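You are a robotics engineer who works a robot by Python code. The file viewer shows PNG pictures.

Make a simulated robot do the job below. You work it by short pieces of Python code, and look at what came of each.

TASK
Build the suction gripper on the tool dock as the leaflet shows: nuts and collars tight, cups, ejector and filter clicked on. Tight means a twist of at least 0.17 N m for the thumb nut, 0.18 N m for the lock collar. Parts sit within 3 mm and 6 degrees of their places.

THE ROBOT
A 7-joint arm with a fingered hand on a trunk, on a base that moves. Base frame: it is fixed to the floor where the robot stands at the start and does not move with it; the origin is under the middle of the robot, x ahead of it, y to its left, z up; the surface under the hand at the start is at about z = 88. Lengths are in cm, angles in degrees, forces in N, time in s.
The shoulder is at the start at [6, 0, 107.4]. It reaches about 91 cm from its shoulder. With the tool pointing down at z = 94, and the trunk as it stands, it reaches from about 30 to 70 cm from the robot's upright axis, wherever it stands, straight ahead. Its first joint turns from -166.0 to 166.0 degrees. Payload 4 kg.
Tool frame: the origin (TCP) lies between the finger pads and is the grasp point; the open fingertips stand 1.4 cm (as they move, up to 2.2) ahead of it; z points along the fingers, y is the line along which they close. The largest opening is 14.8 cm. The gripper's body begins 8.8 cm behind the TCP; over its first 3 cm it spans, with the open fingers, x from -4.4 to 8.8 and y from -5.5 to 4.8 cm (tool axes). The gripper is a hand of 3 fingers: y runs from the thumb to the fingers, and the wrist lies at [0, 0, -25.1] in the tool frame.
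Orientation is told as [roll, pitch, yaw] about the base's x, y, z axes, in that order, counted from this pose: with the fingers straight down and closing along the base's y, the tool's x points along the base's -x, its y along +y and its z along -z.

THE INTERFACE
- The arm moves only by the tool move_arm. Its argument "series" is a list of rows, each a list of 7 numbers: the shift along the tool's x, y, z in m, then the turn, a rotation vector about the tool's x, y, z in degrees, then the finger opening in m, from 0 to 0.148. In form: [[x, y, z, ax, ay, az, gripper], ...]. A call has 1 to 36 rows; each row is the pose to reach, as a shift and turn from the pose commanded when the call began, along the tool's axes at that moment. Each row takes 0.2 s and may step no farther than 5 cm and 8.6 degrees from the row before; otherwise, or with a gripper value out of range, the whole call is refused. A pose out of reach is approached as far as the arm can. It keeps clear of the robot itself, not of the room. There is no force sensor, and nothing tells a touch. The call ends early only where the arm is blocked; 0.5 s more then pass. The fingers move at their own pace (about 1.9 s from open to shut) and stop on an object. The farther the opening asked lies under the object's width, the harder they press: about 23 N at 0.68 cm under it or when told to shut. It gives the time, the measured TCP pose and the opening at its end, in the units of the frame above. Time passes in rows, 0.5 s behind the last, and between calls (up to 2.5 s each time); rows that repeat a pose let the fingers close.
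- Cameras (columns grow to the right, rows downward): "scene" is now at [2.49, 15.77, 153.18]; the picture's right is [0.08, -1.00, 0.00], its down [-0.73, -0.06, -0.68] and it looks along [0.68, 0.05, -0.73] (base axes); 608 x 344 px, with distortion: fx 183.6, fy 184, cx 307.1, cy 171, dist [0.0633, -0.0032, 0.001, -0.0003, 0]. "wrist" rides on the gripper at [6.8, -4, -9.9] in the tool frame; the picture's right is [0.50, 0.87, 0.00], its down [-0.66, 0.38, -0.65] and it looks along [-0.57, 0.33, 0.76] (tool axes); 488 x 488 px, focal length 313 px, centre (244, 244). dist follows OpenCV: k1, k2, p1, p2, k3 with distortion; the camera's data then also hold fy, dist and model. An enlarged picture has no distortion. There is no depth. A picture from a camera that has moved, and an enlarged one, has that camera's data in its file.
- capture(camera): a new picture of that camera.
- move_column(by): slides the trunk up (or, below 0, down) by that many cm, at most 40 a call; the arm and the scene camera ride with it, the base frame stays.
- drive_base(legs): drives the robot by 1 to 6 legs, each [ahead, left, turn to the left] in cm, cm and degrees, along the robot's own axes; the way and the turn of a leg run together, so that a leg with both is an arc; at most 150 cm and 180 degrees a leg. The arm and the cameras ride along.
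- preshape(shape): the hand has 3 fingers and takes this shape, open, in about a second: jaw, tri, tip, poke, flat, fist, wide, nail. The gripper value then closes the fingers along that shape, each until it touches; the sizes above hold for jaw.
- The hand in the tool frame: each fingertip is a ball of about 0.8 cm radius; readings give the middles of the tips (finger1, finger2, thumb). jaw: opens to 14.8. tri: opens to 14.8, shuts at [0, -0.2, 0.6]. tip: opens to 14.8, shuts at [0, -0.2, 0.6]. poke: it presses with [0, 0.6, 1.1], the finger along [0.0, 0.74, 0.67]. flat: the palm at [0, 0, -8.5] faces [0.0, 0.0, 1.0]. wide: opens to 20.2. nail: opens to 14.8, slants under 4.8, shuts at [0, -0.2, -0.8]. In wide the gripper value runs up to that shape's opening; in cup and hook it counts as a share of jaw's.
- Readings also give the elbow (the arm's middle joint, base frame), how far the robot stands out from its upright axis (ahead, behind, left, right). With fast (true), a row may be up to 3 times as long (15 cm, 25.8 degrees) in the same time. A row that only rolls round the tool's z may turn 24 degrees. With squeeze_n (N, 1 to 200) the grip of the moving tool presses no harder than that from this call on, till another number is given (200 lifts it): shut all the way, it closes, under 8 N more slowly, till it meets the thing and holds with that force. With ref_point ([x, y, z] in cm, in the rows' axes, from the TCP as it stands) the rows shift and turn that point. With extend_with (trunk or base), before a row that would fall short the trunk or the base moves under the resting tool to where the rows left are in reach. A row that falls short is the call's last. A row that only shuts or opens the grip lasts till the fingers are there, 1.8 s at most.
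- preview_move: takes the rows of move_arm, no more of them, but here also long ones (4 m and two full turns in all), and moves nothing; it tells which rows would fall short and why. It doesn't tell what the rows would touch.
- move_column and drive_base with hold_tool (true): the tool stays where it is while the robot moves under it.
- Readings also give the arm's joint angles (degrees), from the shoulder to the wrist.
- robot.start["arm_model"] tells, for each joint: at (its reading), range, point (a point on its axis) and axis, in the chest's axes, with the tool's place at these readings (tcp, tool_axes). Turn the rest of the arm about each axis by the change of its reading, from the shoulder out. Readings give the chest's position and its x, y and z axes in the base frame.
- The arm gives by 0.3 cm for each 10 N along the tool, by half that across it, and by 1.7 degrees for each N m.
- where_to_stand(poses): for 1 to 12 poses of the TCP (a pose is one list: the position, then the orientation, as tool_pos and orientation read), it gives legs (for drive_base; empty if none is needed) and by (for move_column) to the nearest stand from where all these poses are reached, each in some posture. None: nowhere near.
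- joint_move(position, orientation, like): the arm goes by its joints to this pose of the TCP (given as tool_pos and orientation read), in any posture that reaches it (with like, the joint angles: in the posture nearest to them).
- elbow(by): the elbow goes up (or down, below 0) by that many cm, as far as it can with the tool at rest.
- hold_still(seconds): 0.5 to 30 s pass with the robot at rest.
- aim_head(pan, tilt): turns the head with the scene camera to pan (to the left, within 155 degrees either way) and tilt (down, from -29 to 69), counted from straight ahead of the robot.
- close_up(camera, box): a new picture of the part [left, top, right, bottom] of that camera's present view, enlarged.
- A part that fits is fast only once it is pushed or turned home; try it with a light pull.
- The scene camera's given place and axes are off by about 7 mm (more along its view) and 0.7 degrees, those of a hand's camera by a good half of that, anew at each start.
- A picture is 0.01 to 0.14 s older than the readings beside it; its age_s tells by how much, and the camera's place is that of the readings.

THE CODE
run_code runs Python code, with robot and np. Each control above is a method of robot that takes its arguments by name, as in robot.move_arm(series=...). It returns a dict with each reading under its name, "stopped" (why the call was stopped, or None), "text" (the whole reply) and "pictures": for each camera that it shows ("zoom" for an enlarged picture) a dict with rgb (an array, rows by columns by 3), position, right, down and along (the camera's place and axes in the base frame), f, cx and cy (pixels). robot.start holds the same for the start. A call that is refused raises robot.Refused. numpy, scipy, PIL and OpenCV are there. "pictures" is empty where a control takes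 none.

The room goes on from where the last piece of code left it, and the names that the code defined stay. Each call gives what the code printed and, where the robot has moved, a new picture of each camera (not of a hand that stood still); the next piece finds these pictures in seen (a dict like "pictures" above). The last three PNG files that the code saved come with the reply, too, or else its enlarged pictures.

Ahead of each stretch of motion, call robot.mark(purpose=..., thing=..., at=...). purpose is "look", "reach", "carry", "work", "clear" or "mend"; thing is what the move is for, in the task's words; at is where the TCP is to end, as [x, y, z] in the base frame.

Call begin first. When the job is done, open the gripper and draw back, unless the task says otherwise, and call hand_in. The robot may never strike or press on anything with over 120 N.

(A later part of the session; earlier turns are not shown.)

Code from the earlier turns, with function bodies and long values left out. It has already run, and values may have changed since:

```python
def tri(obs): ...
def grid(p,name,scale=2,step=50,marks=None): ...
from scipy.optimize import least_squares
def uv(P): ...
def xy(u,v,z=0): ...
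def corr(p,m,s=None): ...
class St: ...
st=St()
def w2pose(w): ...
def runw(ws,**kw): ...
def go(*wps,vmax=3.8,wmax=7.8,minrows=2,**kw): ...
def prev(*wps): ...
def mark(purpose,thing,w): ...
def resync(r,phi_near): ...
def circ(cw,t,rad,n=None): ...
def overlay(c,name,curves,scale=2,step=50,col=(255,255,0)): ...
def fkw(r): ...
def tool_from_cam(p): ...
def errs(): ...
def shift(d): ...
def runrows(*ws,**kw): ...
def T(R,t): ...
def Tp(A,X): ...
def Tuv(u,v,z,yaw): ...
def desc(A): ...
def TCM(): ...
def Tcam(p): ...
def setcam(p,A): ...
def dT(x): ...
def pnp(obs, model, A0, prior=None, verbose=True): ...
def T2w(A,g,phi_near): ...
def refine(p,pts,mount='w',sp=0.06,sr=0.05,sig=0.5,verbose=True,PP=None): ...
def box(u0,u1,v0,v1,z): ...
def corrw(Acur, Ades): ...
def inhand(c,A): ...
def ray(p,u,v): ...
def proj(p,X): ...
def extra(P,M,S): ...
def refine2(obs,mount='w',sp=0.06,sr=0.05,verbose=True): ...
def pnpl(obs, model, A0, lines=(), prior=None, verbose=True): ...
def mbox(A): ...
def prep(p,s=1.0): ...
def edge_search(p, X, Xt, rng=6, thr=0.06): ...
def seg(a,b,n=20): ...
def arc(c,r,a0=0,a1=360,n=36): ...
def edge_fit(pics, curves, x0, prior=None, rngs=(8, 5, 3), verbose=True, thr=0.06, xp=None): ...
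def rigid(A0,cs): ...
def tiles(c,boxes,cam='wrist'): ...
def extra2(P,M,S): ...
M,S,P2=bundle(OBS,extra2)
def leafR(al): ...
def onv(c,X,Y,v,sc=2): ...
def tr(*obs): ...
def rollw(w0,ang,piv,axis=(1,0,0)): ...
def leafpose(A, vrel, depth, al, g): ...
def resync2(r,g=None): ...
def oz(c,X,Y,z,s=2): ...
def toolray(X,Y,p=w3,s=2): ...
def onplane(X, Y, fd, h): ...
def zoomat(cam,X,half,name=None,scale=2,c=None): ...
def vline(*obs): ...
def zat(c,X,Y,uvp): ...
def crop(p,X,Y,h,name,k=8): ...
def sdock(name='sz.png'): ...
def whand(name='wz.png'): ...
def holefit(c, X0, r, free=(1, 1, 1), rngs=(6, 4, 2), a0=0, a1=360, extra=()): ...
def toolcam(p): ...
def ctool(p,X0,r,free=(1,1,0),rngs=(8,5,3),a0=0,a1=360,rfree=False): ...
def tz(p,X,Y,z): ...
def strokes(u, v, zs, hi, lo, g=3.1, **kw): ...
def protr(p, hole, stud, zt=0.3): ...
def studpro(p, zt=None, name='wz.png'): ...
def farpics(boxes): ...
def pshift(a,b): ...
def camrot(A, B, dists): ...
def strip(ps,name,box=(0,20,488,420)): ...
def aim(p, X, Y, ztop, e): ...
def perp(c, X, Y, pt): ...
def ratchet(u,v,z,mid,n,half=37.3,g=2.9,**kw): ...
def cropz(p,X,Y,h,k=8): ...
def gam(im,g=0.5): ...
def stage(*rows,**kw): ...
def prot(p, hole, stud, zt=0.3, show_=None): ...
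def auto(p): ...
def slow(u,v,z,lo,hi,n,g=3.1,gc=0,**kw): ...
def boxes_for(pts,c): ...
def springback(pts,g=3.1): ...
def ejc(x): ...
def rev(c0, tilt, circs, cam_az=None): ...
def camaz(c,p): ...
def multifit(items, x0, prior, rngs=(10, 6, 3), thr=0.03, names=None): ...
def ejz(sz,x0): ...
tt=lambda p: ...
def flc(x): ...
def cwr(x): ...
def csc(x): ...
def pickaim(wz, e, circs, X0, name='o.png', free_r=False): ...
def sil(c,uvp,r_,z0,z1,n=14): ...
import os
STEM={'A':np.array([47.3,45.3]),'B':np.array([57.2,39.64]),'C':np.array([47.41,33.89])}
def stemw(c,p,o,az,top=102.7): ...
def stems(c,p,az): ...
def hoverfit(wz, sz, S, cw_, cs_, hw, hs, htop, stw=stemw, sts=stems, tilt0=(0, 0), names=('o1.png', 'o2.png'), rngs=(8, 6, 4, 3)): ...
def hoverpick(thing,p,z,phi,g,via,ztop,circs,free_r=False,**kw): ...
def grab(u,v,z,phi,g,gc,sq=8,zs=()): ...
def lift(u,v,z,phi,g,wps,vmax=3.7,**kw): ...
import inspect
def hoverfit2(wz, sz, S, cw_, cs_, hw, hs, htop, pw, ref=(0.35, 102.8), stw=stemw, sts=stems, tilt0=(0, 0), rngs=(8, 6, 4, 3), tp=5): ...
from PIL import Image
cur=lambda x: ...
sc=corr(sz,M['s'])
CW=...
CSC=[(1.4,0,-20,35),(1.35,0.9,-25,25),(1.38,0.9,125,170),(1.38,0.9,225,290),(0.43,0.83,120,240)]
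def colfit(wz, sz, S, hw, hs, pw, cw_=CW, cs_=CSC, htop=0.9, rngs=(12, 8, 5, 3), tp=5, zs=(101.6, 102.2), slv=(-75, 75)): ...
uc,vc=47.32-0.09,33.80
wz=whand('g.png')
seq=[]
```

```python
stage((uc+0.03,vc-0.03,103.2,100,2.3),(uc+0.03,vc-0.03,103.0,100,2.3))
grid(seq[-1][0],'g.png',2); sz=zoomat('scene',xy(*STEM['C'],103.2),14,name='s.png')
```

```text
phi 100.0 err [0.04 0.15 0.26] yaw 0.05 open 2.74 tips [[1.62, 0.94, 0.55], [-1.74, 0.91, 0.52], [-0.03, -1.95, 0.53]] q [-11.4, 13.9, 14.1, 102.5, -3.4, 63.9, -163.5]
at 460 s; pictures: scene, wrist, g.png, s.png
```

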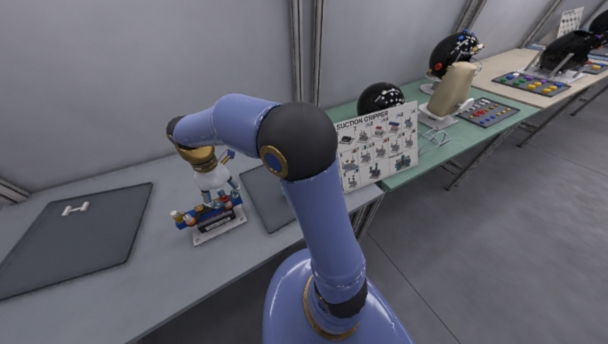

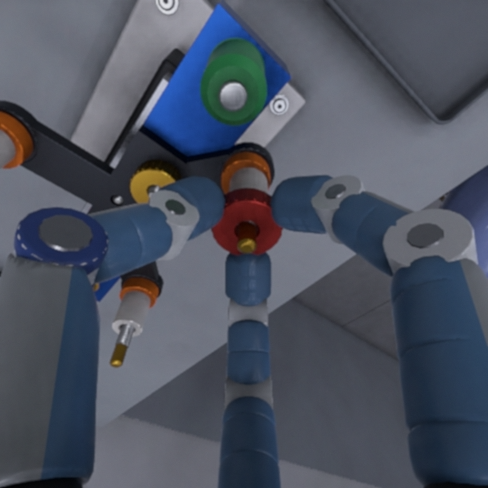

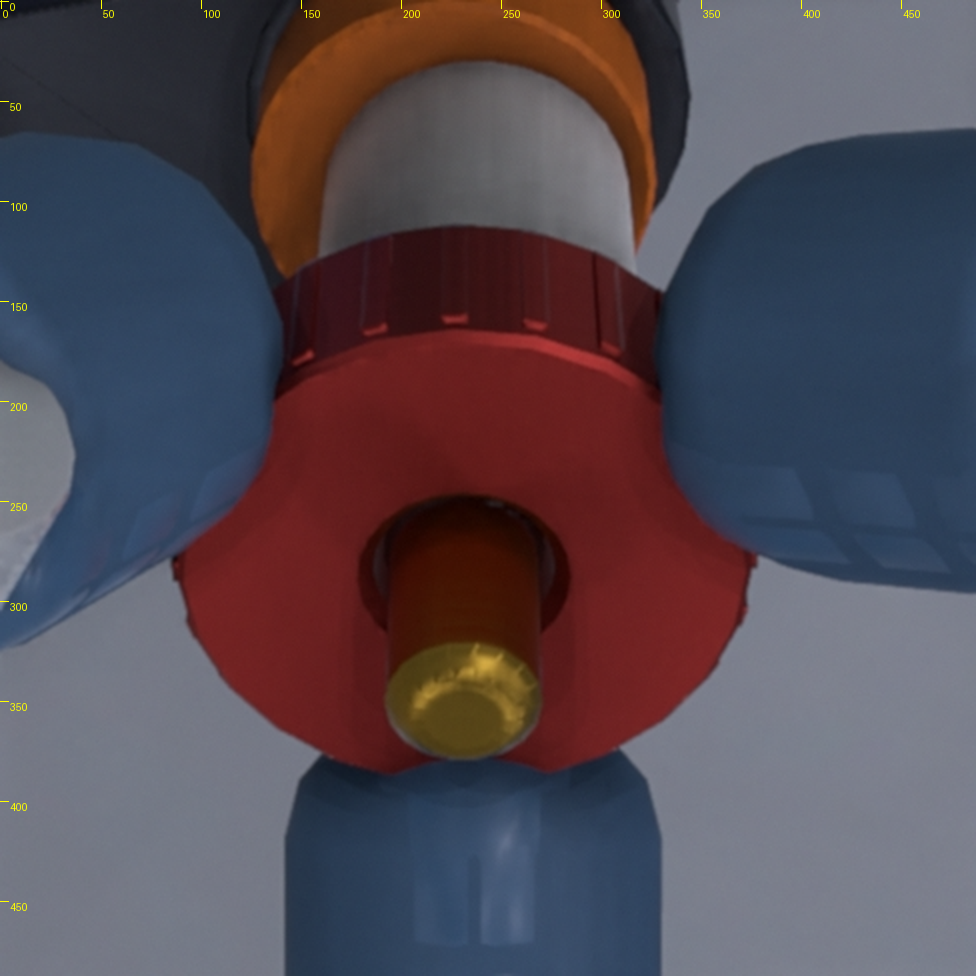

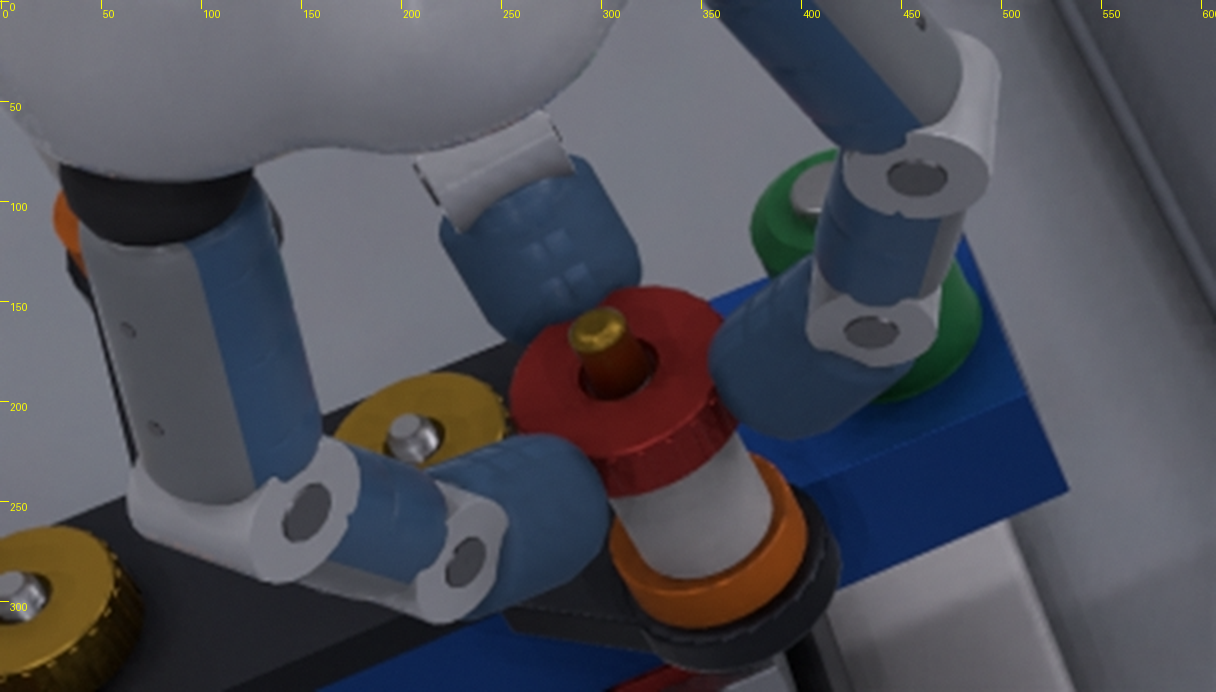

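```python
def colz(S,name='o.png',x0=None,both=False):
    # height of the collar's top from the scene camera, counted from the stem's tip
    sz=corr(zoomat('scene',xy(S[0],S[1],103.2),14),M['s']); as_=camaz(sz,S)
    if name: grid(sz,name,2)
    return sz
s0=colz(STEM['C'],None)
uc,vc=st.w[0],st.w[1]
mark('work','lock collar',(uc,vc,103.0))
ph=np.linspace(100,-230,15)[1:]
r=runrows(*[(uc,vc,103.0,p,2.3) for p in ph])
whand('g.png'); s1=colz(STEM['C'],'s.png')
```

```text
t 463.4 tcp [ 47.23  33.89 103.14] cmd [ 47.26  33.77 103.  ] err [-0.03  0.12  0.14] [ 0.14 -0.04 -0.15] open 2.72 tips [[1.62, 0.94, 0.55], [-1.71, 0.94, 0.37], [-0.03, -1.95, 0.53]] 
  q [-48.2, 15.1, -29.3, 102.6, 8.3, 64.2, 156.3] elbow [ 18.  25. 139.] chest [  2.68  17.1  107.27] stopped None
at 463 s; pictures: scene, wrist, g.png, s.png
```

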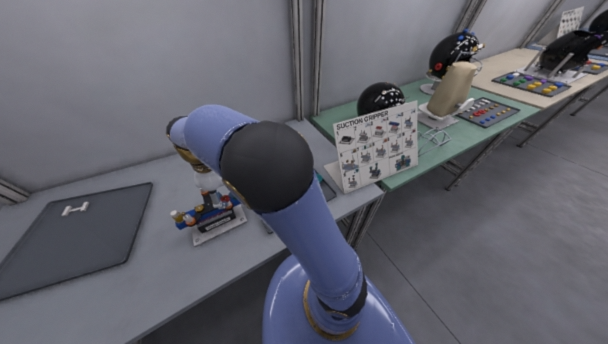

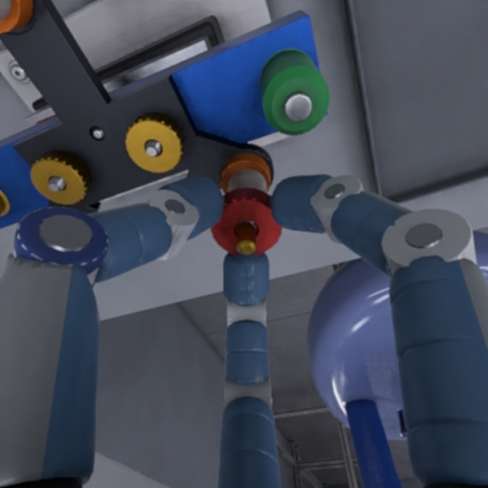

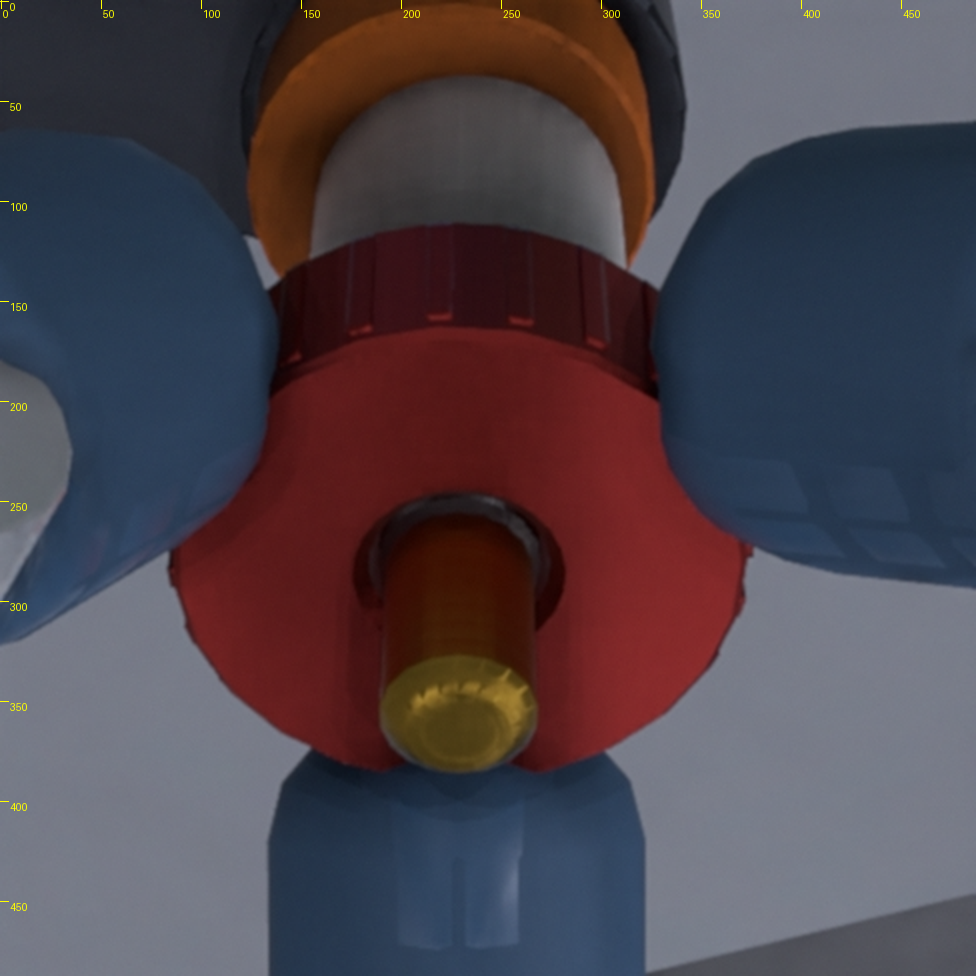

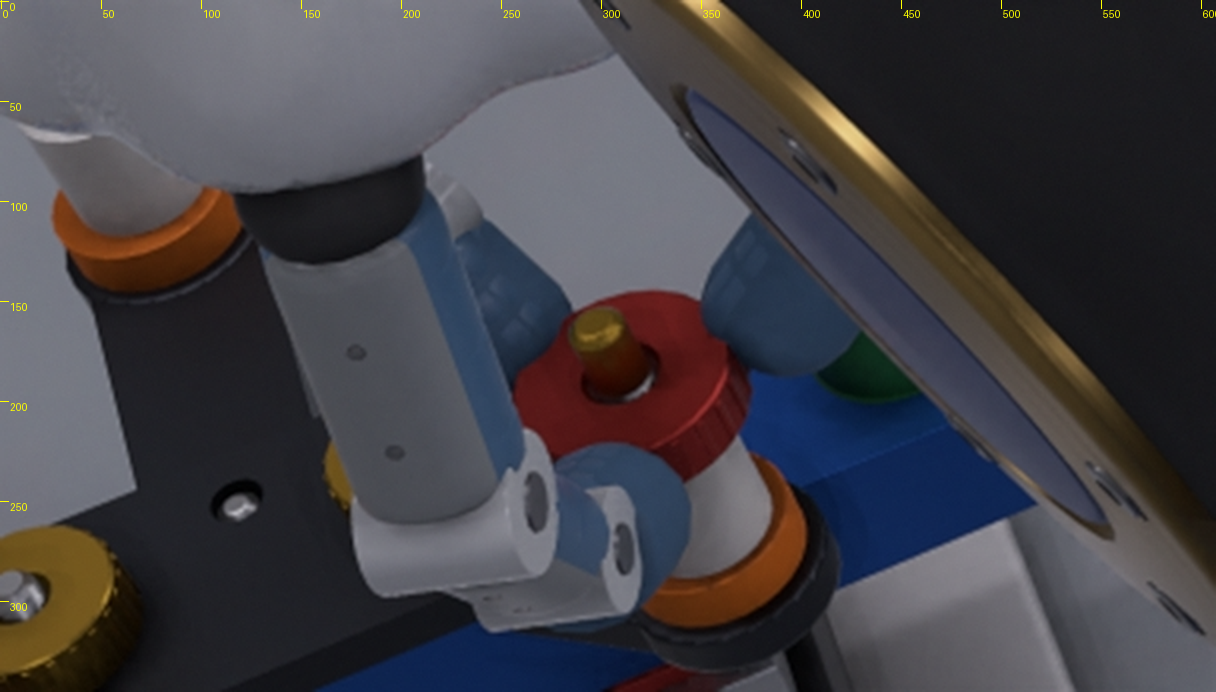

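```python
def stroke(u,v,z,hi,lo,g=3.6,gc=2.25,turn=True,quiet=False,**kw):
    # open, wind the wrist back to hi, close, turn clockwise to lo
    u0,v0,z0,p0=st.w[:4]; rows=[(u0,v0,z0,p0,g)]
    if max(abs(u-u0),abs(v-v0),abs(z-z0))>1e-6: p0+=8; rows.append((u,v,z,p0,g))
    k=int(np.ceil((hi-p0)/23.85)); rows+=[(u,v,z,p,g) for p in np.linspace(p0,hi,k+1)[1:]]
    rows.append((u,v,z,hi,gc))
    if turn:
        k=int(np.ceil((hi-lo)/23.85)); rows+=[(u,v,z,p,gc) for p in np.linspace(hi,lo,k+1)[1:]]
    return runrows(*rows,quiet=quiet,**kw)
uc,vc=47.29,33.80
for i in range(3):
    r=stroke(uc,vc,102.95,85,-201,squeeze_n=8)
    whand('g%d.png'%i if i==2 else None)
    if r['stopped']: break
s1=colz(STEM['C'],'s.png')
```

```text
t 471.0 tcp [ 47.29  33.85 102.8 ] cmd [ 47.29  33.8  102.95] err [-0.    0.05 -0.15] [ 0.05  0.09 -0.25] open 2.51 tips [[1.67, 1.03, 0.54], [-1.76, 0.97, 0.53], [0.0, -1.99, 0.45]] 
  q [-44.3, 15.0, -24.7, 102.5, 7.0, 64.0, 128.4] elbow [ 18.  24. 139.] chest [  2.71  17.18 107.13] stopped None
t 478.5 tcp [ 47.33  33.86 102.83] cmd [ 47.29  33.8  102.95] err [ 0.04  0.06 -0.12] [ 0.05  0.09 -0.05] open 2.51 tips [[1.76, 0.92, 0.56], [-1.62, 0.91, 0.5], [-0.02, -2.05, 0.43]] 
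  q [-44.7, 14.9, -25.1, 102.8, 7.1, 63.8, 128.3] elbow [ 18.  24. 139.] chest [  2.69  17.17 107.16] stopped None
t 485.8 tcp [ 47.38  33.82 102.86] cmd [ 47.29  33.8  102.95] err [ 0.09  0.02 -0.09] [ 0.22 -0.02 -0.05] open 2.56 tips [[1.62, 0.81, 0.54], [-1.6, 1.13, 0.49], [-0.02, -2.05, 0.43]] 
  q [-44.5, 14.9, -25.0, 102.8, 7.4, 63.8, 127.8] elbow [ 18.  24. 139.] chest [  2.68  17.05 107.24] stopped None
at 486 s; pictures: scene, wrist, g2.png, s.png
```

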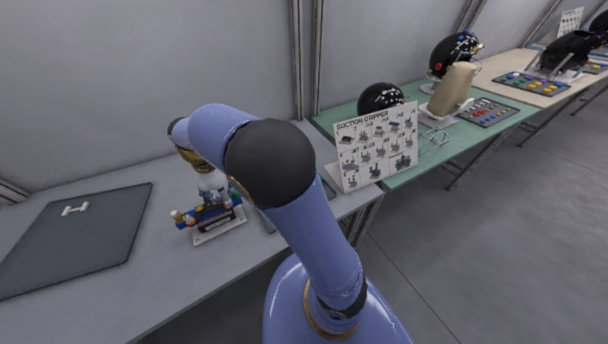

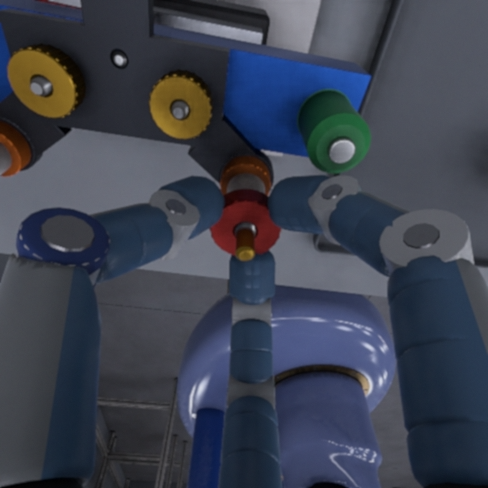

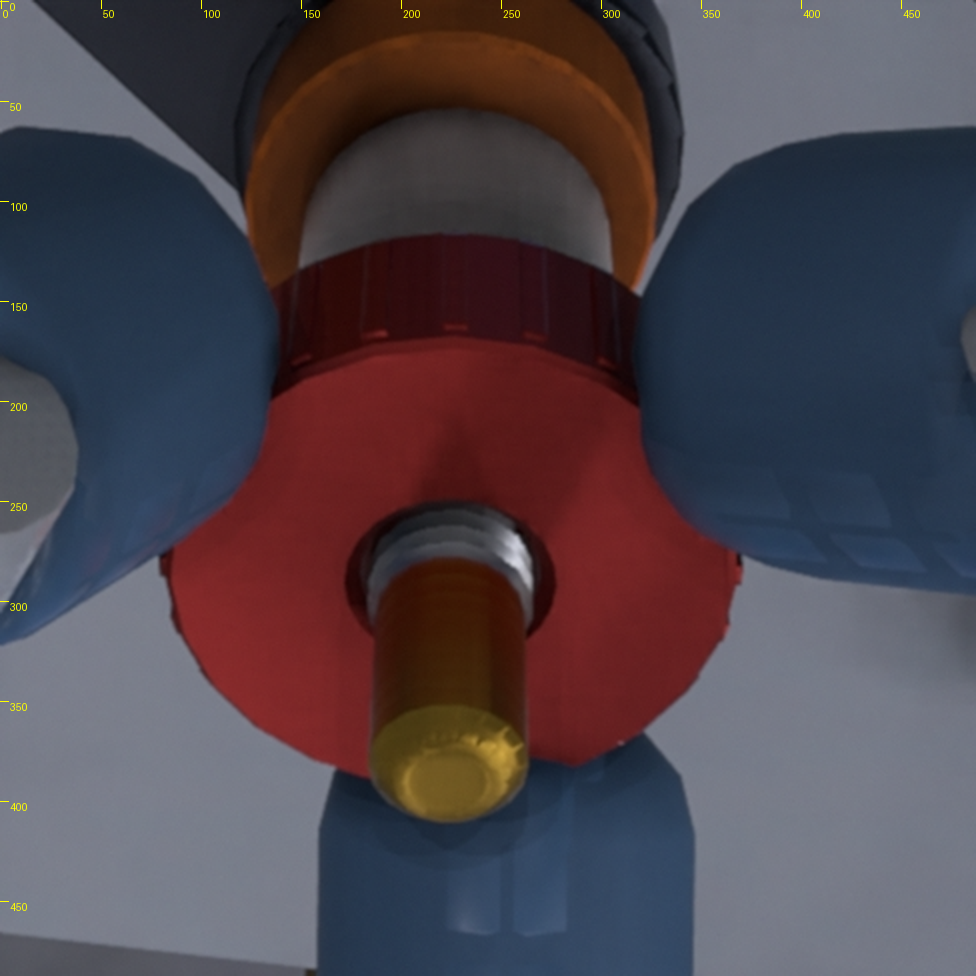

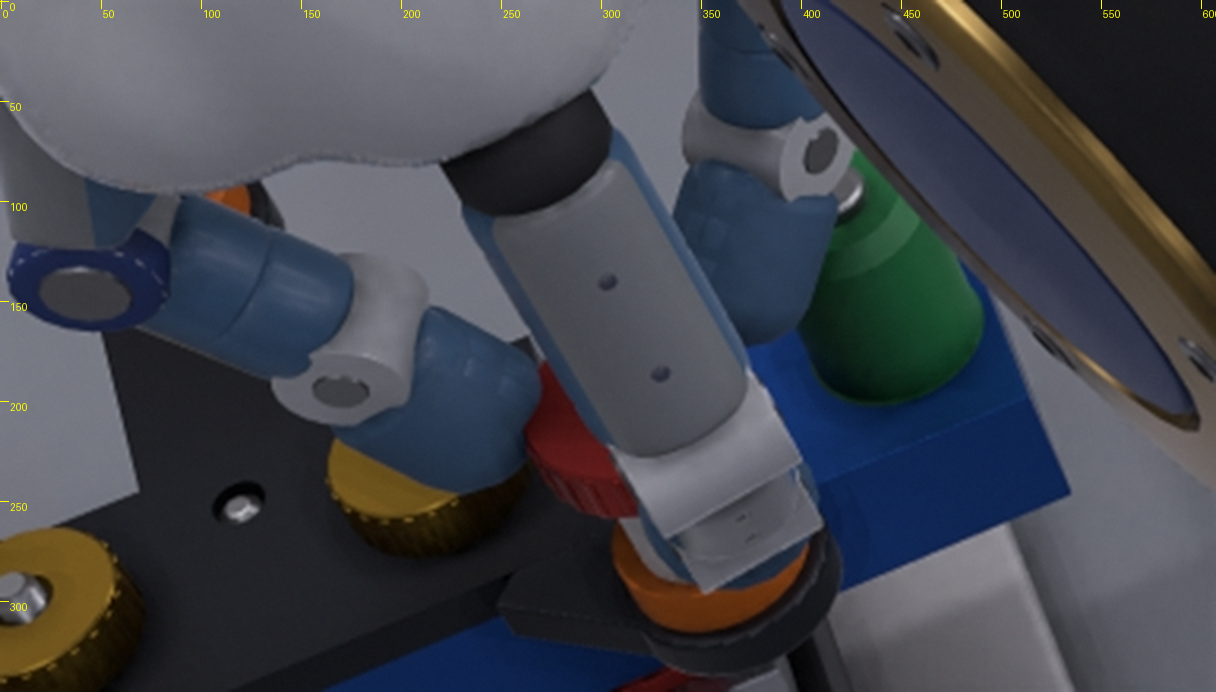

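```python
def colheight(p,S,h0,name='o.png',ptip=None):
    cw=corr(p,M['w']); aw=camaz(cw,S); a=np.radians(aw)
    # x: stem place (3), collar foot height, ring top height, ring and sleeve offsets
    def cur(x):
        s=np.array([x[0],x[1],x[2]])
        return (rev(s+[0,0,102.8],(0,0),[(0.35,0,-60,60)],aw)+rev(s+[0,0,103.8],(0,0),[(0.35,0,-70,70)],aw)+sil(cw,s[:2],0.35,102.95+x[2],103.7+x[2],8)
            +rev(s+[0,0,x[3]],(0,0),[(1.4,0,-35,35),(0.5,0.9,-180,-130+0),(0.5,0.9,-100,100),(1.38,0.9,100,140),(1.38,0.9,220,260)][0:1]+[(0.5,0.9,-110,110),(1.38,0.9,100,140),(1.38,0.9,220,260)],aw)
            +rev(s+[x[5],x[6],x[4]],(0,0),[(1.2,-0.03,-90,90)],aw)+rev(s+[x[7],x[8],x[4]],(0,0),[(0.9,0,-75,75)],aw))
    o=np.zeros(3)
    if ptip is not None:
        P0=np.array([S[0]+.35*np.cos(a),S[1]+.35*np.sin(a),102.8])
        o=least_squares(lambda o:np.r_[np.ravel(proj(cw,xy(*(P0+o))))-(np.array(ptip)/2-.5),o/.1],np.zeros(3)).x
    x=multifit([(cw,cur)],[S[0]+o[0],S[1]+o[1],o[2],h0,99.25,0,0,0,0],[.3,.3,.3,.3,.2,.05,.05,.05,.05],rngs=(14,8,5,3),names=[name])
    print('  stem',x[:3].round(2),'collar foot %.2f'%x[3],'ring top %.2f'%x[4],'gap %.2f'%(x[3]-x[4]-2.2),x[5:].round(2)); return x
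p=whand(None); x=colheight(p,STEM['C'],101.7,ptip=(448,557))
```

```text
fit n 138 inliers 102
  stem [47.13 33.95  0.19] collar foot 101.61 ring top 99.22 gap 0.19 [ 0.04  0.03 -0.11 -0.03]
at 486 s; pictures: o.png
```

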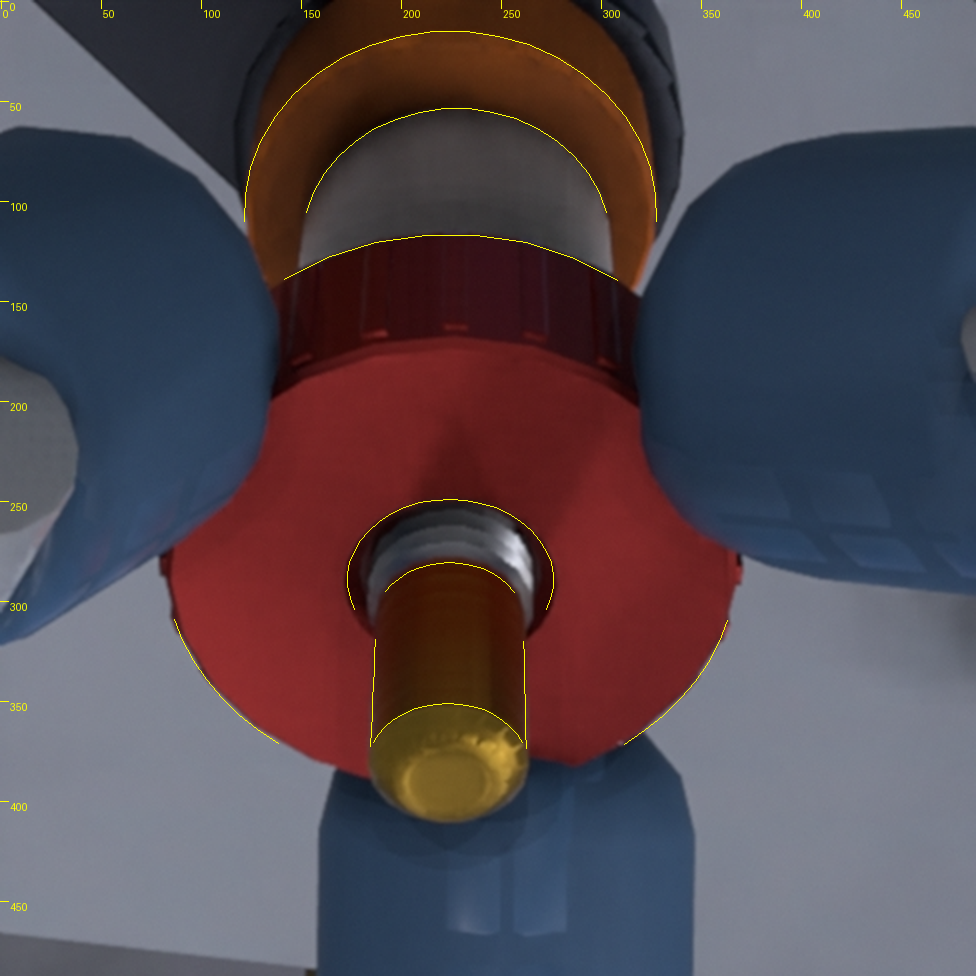

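```python
def trail(r):
    t=np.array(r['fingertips'],float); a=np.degrees(np.arctan2(t[:,1],t[:,0]))%360
    return (np.array([30,150,270])-a)
def turn(u,v,z,dphi,gc,**kw):
    p0=st.w[3]; k=int(np.ceil(abs(dphi)/23.85))
    stage(*[(u,v,z,p,gc) for p in np.linspace(p0,p0-dphi,k+1)[1:]],**kw)
    t=trail(st.r); print('    trail',t.round(1),'mean %.1f'%t.mean()); return t.mean()
print(type(st.r['fingertips']))
seq=[]
uc,vc=47.27,33.84
r=stroke(uc,vc,102.85,85,-201,turn=False); seq.append((whand(None),r,st.w.copy())); print(trail(r).round(1))
for i in range(3):
    if turn(uc,vc,102.85,95,2.25)>5: break
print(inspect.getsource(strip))
```

```text
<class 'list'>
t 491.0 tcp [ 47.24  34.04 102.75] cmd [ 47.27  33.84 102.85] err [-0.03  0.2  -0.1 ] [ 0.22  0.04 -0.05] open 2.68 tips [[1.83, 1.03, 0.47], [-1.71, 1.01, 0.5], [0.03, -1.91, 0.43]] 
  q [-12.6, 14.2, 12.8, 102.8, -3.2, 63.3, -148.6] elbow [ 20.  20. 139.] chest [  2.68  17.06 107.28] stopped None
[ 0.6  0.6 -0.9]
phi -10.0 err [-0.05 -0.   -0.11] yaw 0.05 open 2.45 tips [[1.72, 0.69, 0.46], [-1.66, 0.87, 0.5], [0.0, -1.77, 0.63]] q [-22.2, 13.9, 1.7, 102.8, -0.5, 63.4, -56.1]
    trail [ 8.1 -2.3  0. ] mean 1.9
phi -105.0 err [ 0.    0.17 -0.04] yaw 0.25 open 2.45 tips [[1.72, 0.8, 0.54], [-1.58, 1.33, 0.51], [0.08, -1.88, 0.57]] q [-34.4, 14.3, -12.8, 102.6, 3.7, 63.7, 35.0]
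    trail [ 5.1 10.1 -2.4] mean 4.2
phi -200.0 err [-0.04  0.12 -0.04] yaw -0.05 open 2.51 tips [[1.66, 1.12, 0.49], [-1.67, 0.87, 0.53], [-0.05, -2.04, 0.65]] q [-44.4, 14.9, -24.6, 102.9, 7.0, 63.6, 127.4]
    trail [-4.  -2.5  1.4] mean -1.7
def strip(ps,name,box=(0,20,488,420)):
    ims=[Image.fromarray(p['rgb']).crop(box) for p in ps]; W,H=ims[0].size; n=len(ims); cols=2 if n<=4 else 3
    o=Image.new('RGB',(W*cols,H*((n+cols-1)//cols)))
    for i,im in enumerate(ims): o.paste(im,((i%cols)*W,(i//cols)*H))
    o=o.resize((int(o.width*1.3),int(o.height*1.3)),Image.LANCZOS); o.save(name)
at 495 s; pictures: scene, wrist, 840_zoom.png, 842_zoom.png, 844_zoom.png
```

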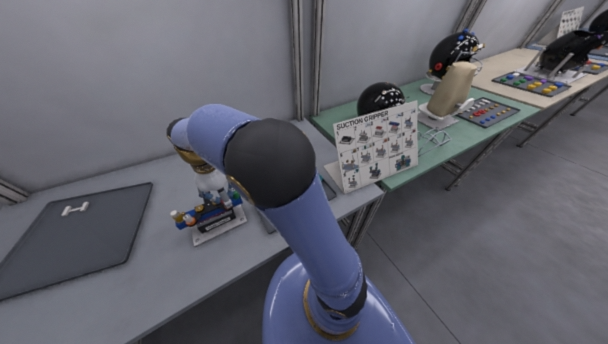

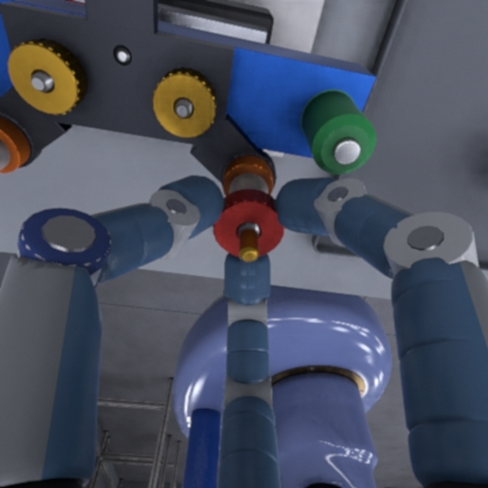

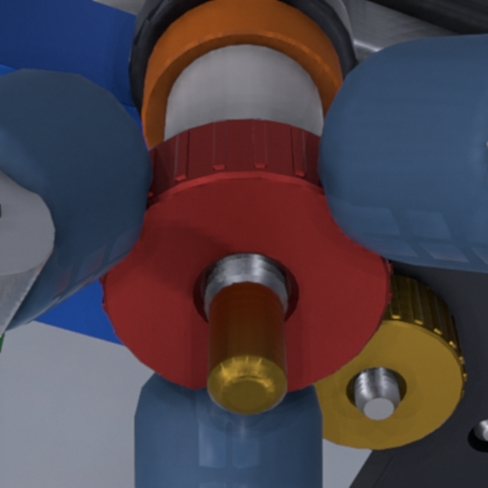

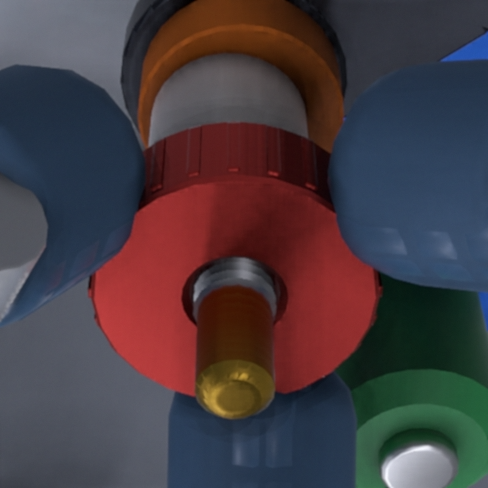

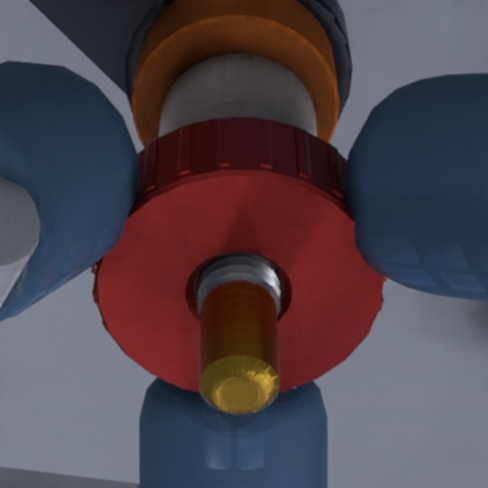

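```python
def multicol(ps,S,h0=101.6):
    cs=[corr(p,M['w']) for p in ps]; aws=[camaz(c,S) for c in cs]; n=len(cs)
    def mk(i):
        cw,aw=cs[i],aws[i]
        def cur(x):
            s=np.array([S[0],S[1],0])+x[7+3*i:10+3*i]
            return (rev(s+[0,0,103.8],(0,0),[(0.35,0,-70,70)],aw)+sil(cw,s[:2],0.35,102.95+s[2],103.7+s[2],8)+rev(s+[0,0,103.93],(0,0),[(x[6],0,0,360)],aw)
                +rev(s+[0,0,x[0]],(0,0),[(1.4,0,-30,30),(0.5,0.9,-110,110),(1.38,0.9,100,140),(1.38,0.9,220,260)],aw)
                +rev(s+[x[2],x[3],x[1]],(0,0),[(1.2,-0.03,-90,90)],aw)+rev(s+[x[4],x[5],x[1]],(0,0),[(0.9,0,-75,75)],aw))
        return cur
    os_=[]
    for i in range(n):
        c=mk(i); base=np.r_[h0,99.3,0,0,-0.08,-0.03,0.2,np.zeros(3*n)]
        def c1(o,i=i,c=c,base=base):
            y=base.copy(); y[7+3*i:10+3*i]=o; return c(y)
        os_.append(multifit([(cs[i],c1)],[-0.08,0.08,0.15],[.2,.2,.2],rngs=(24,14,8,5)))
    x=multifit([(cs[i],mk(i)) for i in range(n)],np.r_[h0,99.3,0,0,-0.08,-0.03,0.2,np.concatenate(os_)],[.3,.3,.1,.1,.1,.1,.05]+[.2]*(3*n),rngs=(8,5,4,3),names=['m%d.png'%i for i in range(n)])
    print('collar foot %.2f ring top %.2f gap %.2f'%(x[0],x[1],x[0]-x[1]-2.2),x[2:7].round(2),x[7:].round(2))
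    ims=[np.asarray(Image.open('m%d.png'%i).resize((600,600),Image.LANCZOS)) for i in range(n)]
    for i in range(n): os.remove('m%d.png'%i)
    while len(ims)<4: ims.append(ims[0]*0)
    Image.fromarray(np.vstack([np.hstack(ims[:2]),np.hstack(ims[2:4])])).save('fit.png'); return x
x=multicol([s[0] for s in seq],STEM['C'])
```

```text
fit n 164 inliers 75
  fit n 164 inliers 72
  fit n 169 inliers 76
  fit n 154 inliers 87
  fit n 666 inliers 469
collar foot 101.59 ring top 99.27 gap 0.13 [ 0.07  0.04 -0.07 -0.02  0.24] [-0.2  -0.03  0.2  -0.12 -0.    0.27 -0.1   0.02  0.19 -0.14  0.08  0.31]
at 495 s; pictures: fit.png
```

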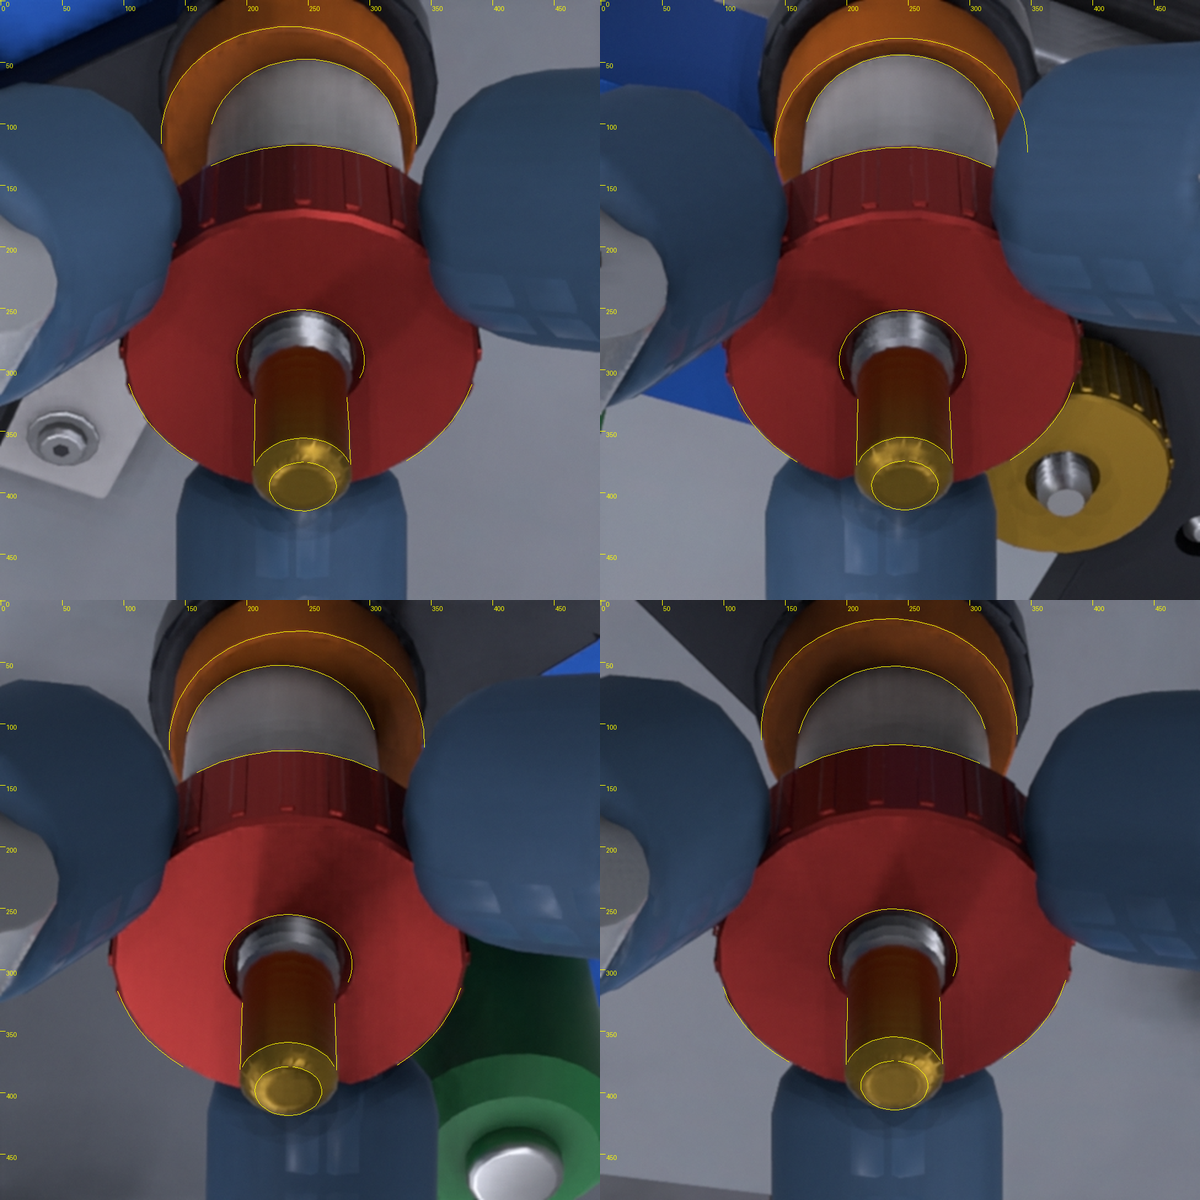

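```python
seq=[]; seq.append((whand(None),st.r,st.w.copy()))
stage((uc,vc,102.85,-200,1.3),squeeze_n=23); print(trail(st.r).round(1))
for i in range(3): turn(uc,vc,102.85,9,1.3)
strip([s[0] for s in seq],'seq.png')
```

```text
phi -200.0 err [ 0.05  0.09 -0.05] yaw 0.05 open 2.52 tips [[1.43, 1.1, 0.57], [-1.61, 0.97, 0.51], [0.03, -1.78, 0.51]] q [-44.4, 15.0, -24.5, 103.0, 7.0, 63.5, 127.3]
[-7.6  1.1 -1. ]
phi -209.0 err [ 0.02  0.06 -0.04] yaw 0.05 open 2.5 tips [[1.71, 0.78, 0.47], [-1.41, 1.1, 0.42], [0.01, -1.88, 0.54]] q [-45.3, 15.1, -25.7, 103.0, 7.5, 63.6, 136.0]
    trail [ 5.5  8.  -0.3] mean 4.4
phi -218.0 err [-0.    0.06 -0.04] yaw 0.25 open 2.49 tips [[1.7, 0.68, 0.37], [-1.34, 1.16, 0.45], [0.01, -1.88, 0.54]] q [-46.3, 15.1, -26.9, 103.1, 7.9, 63.6, 144.4]
    trail [ 8.2 10.9 -0.3] mean 6.3
phi -227.0 err [ 0.09  0.13 -0.04] yaw 0.75 open 2.48 tips [[1.7, 0.68, 0.37], [-1.79, 0.47, 0.42], [0.04, -1.69, 0.46]] q [-47.2, 15.3, -28.1, 103.0, 8.4, 63.6, 152.6]
    trail [  8.2 -15.3  -1.4] mean -2.8
at 498 s; pictures: scene, wrist, seq.png
```

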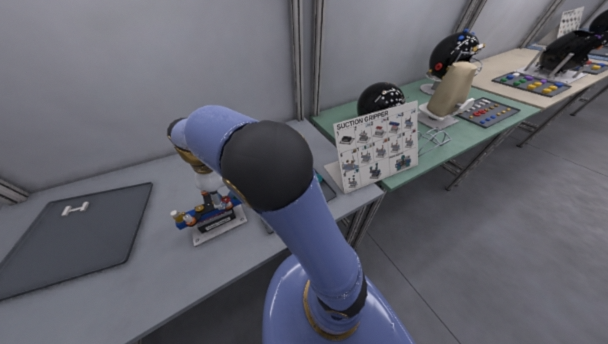

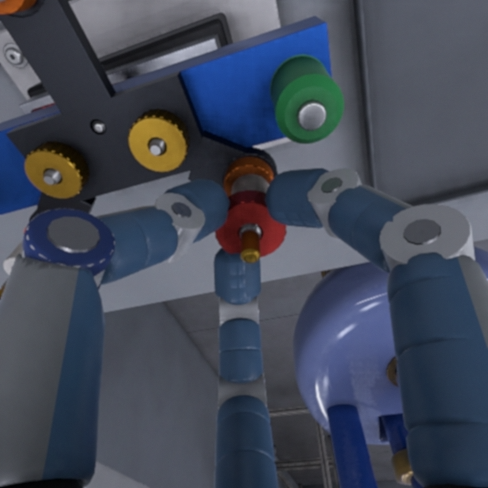

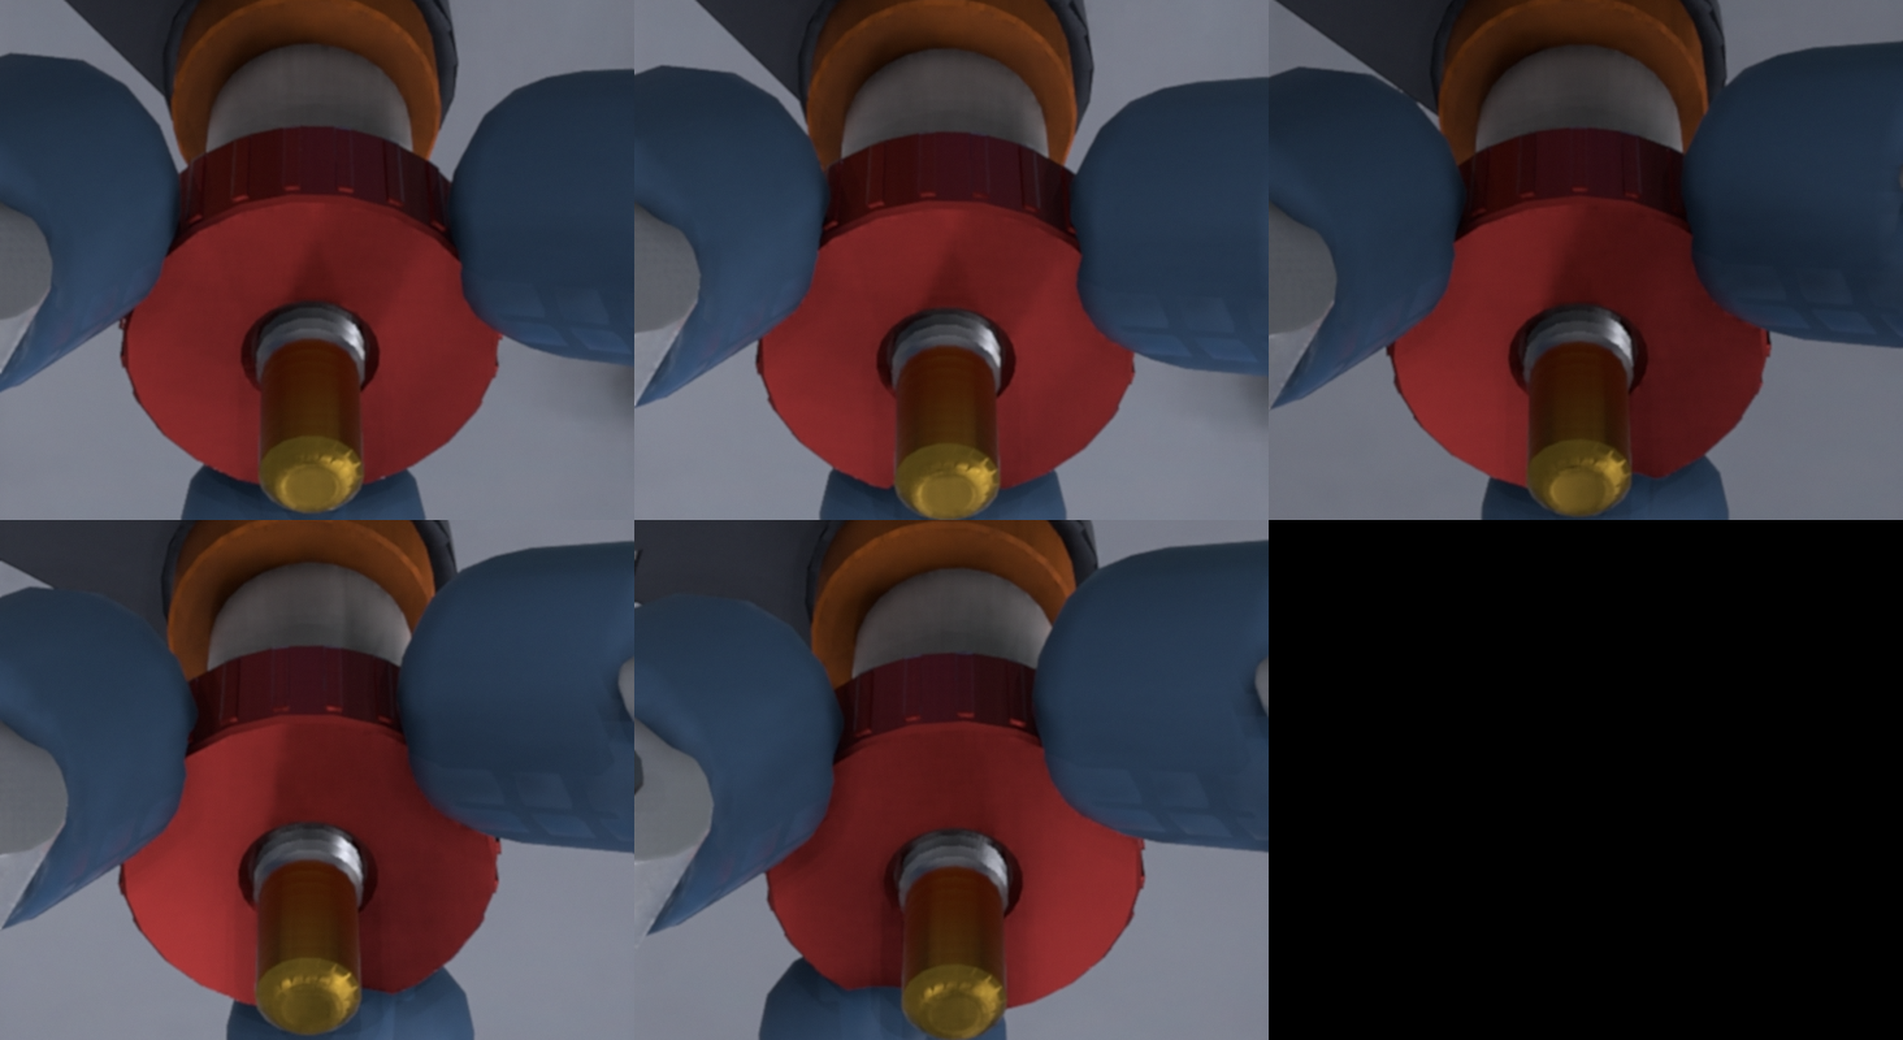

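```python
errs()
springback([(50,175,99.5),(158,146,99.5),(98,126,98.4),(312,116,101.2),(210,25,92),(430,195,89.3),(400,400,70)],g=3.6)
p=whand('g.png'); seq.append((p,st.r,st.w.copy()))
```

```text
   tool [ 0.09  0.13 -0.04  0.36  0.06  0.75]
   cam [ 0.1   0.1  -0.11  0.47  0.03  0.55]
   fk [ 0.04  0.1  -0.18  0.36  0.08  0.54]
t 499.4 tcp [ 47.24  33.91 102.69] cmd [ 47.27  33.84 102.85] err [-0.03  0.07 -0.16] [ 0.5  -0.03  0.25] open 3.52 tips [[2.21, 1.22, 0.59], [-2.15, 1.21, 0.58], [0.02, -2.51, 0.64]] 
  q [-47.3, 15.2, -28.1, 103.0, 8.3, 63.7, 153.0] elbow [ 18.  25. 139.] chest [  2.67  17.06 107.24] stopped None
   shift [-7.05 -3.3 ] 0.888
   shift [-11.86  -6.71] 0.931
   shift [-10.54  -4.93] 0.994
   shift [-18.4  -13.79] 0.975
   shift [-13.51  -5.69] 0.997
   shift [ 87.23 -24.45] 0.794
   shift [ 8.16 -7.04] 0.949
   hand moved (tool axes) [-0.02   0.152  0.214  0.765 -1.474  0.687] +- [0.002 0.001 0.003 0.007 0.011 0.006]
dq [-0.1 -0.1  0.   0.  -0.1  0.1  0.4] dyaw -0.5
shift (u,v,z) [-0.125 -0.089 -0.214] clockwise spring-back 0.69 deg, from the swing 0.04 -> twist about 0.39 N m
at 499 s; pictures: scene, wrist, far.png, g.png
```

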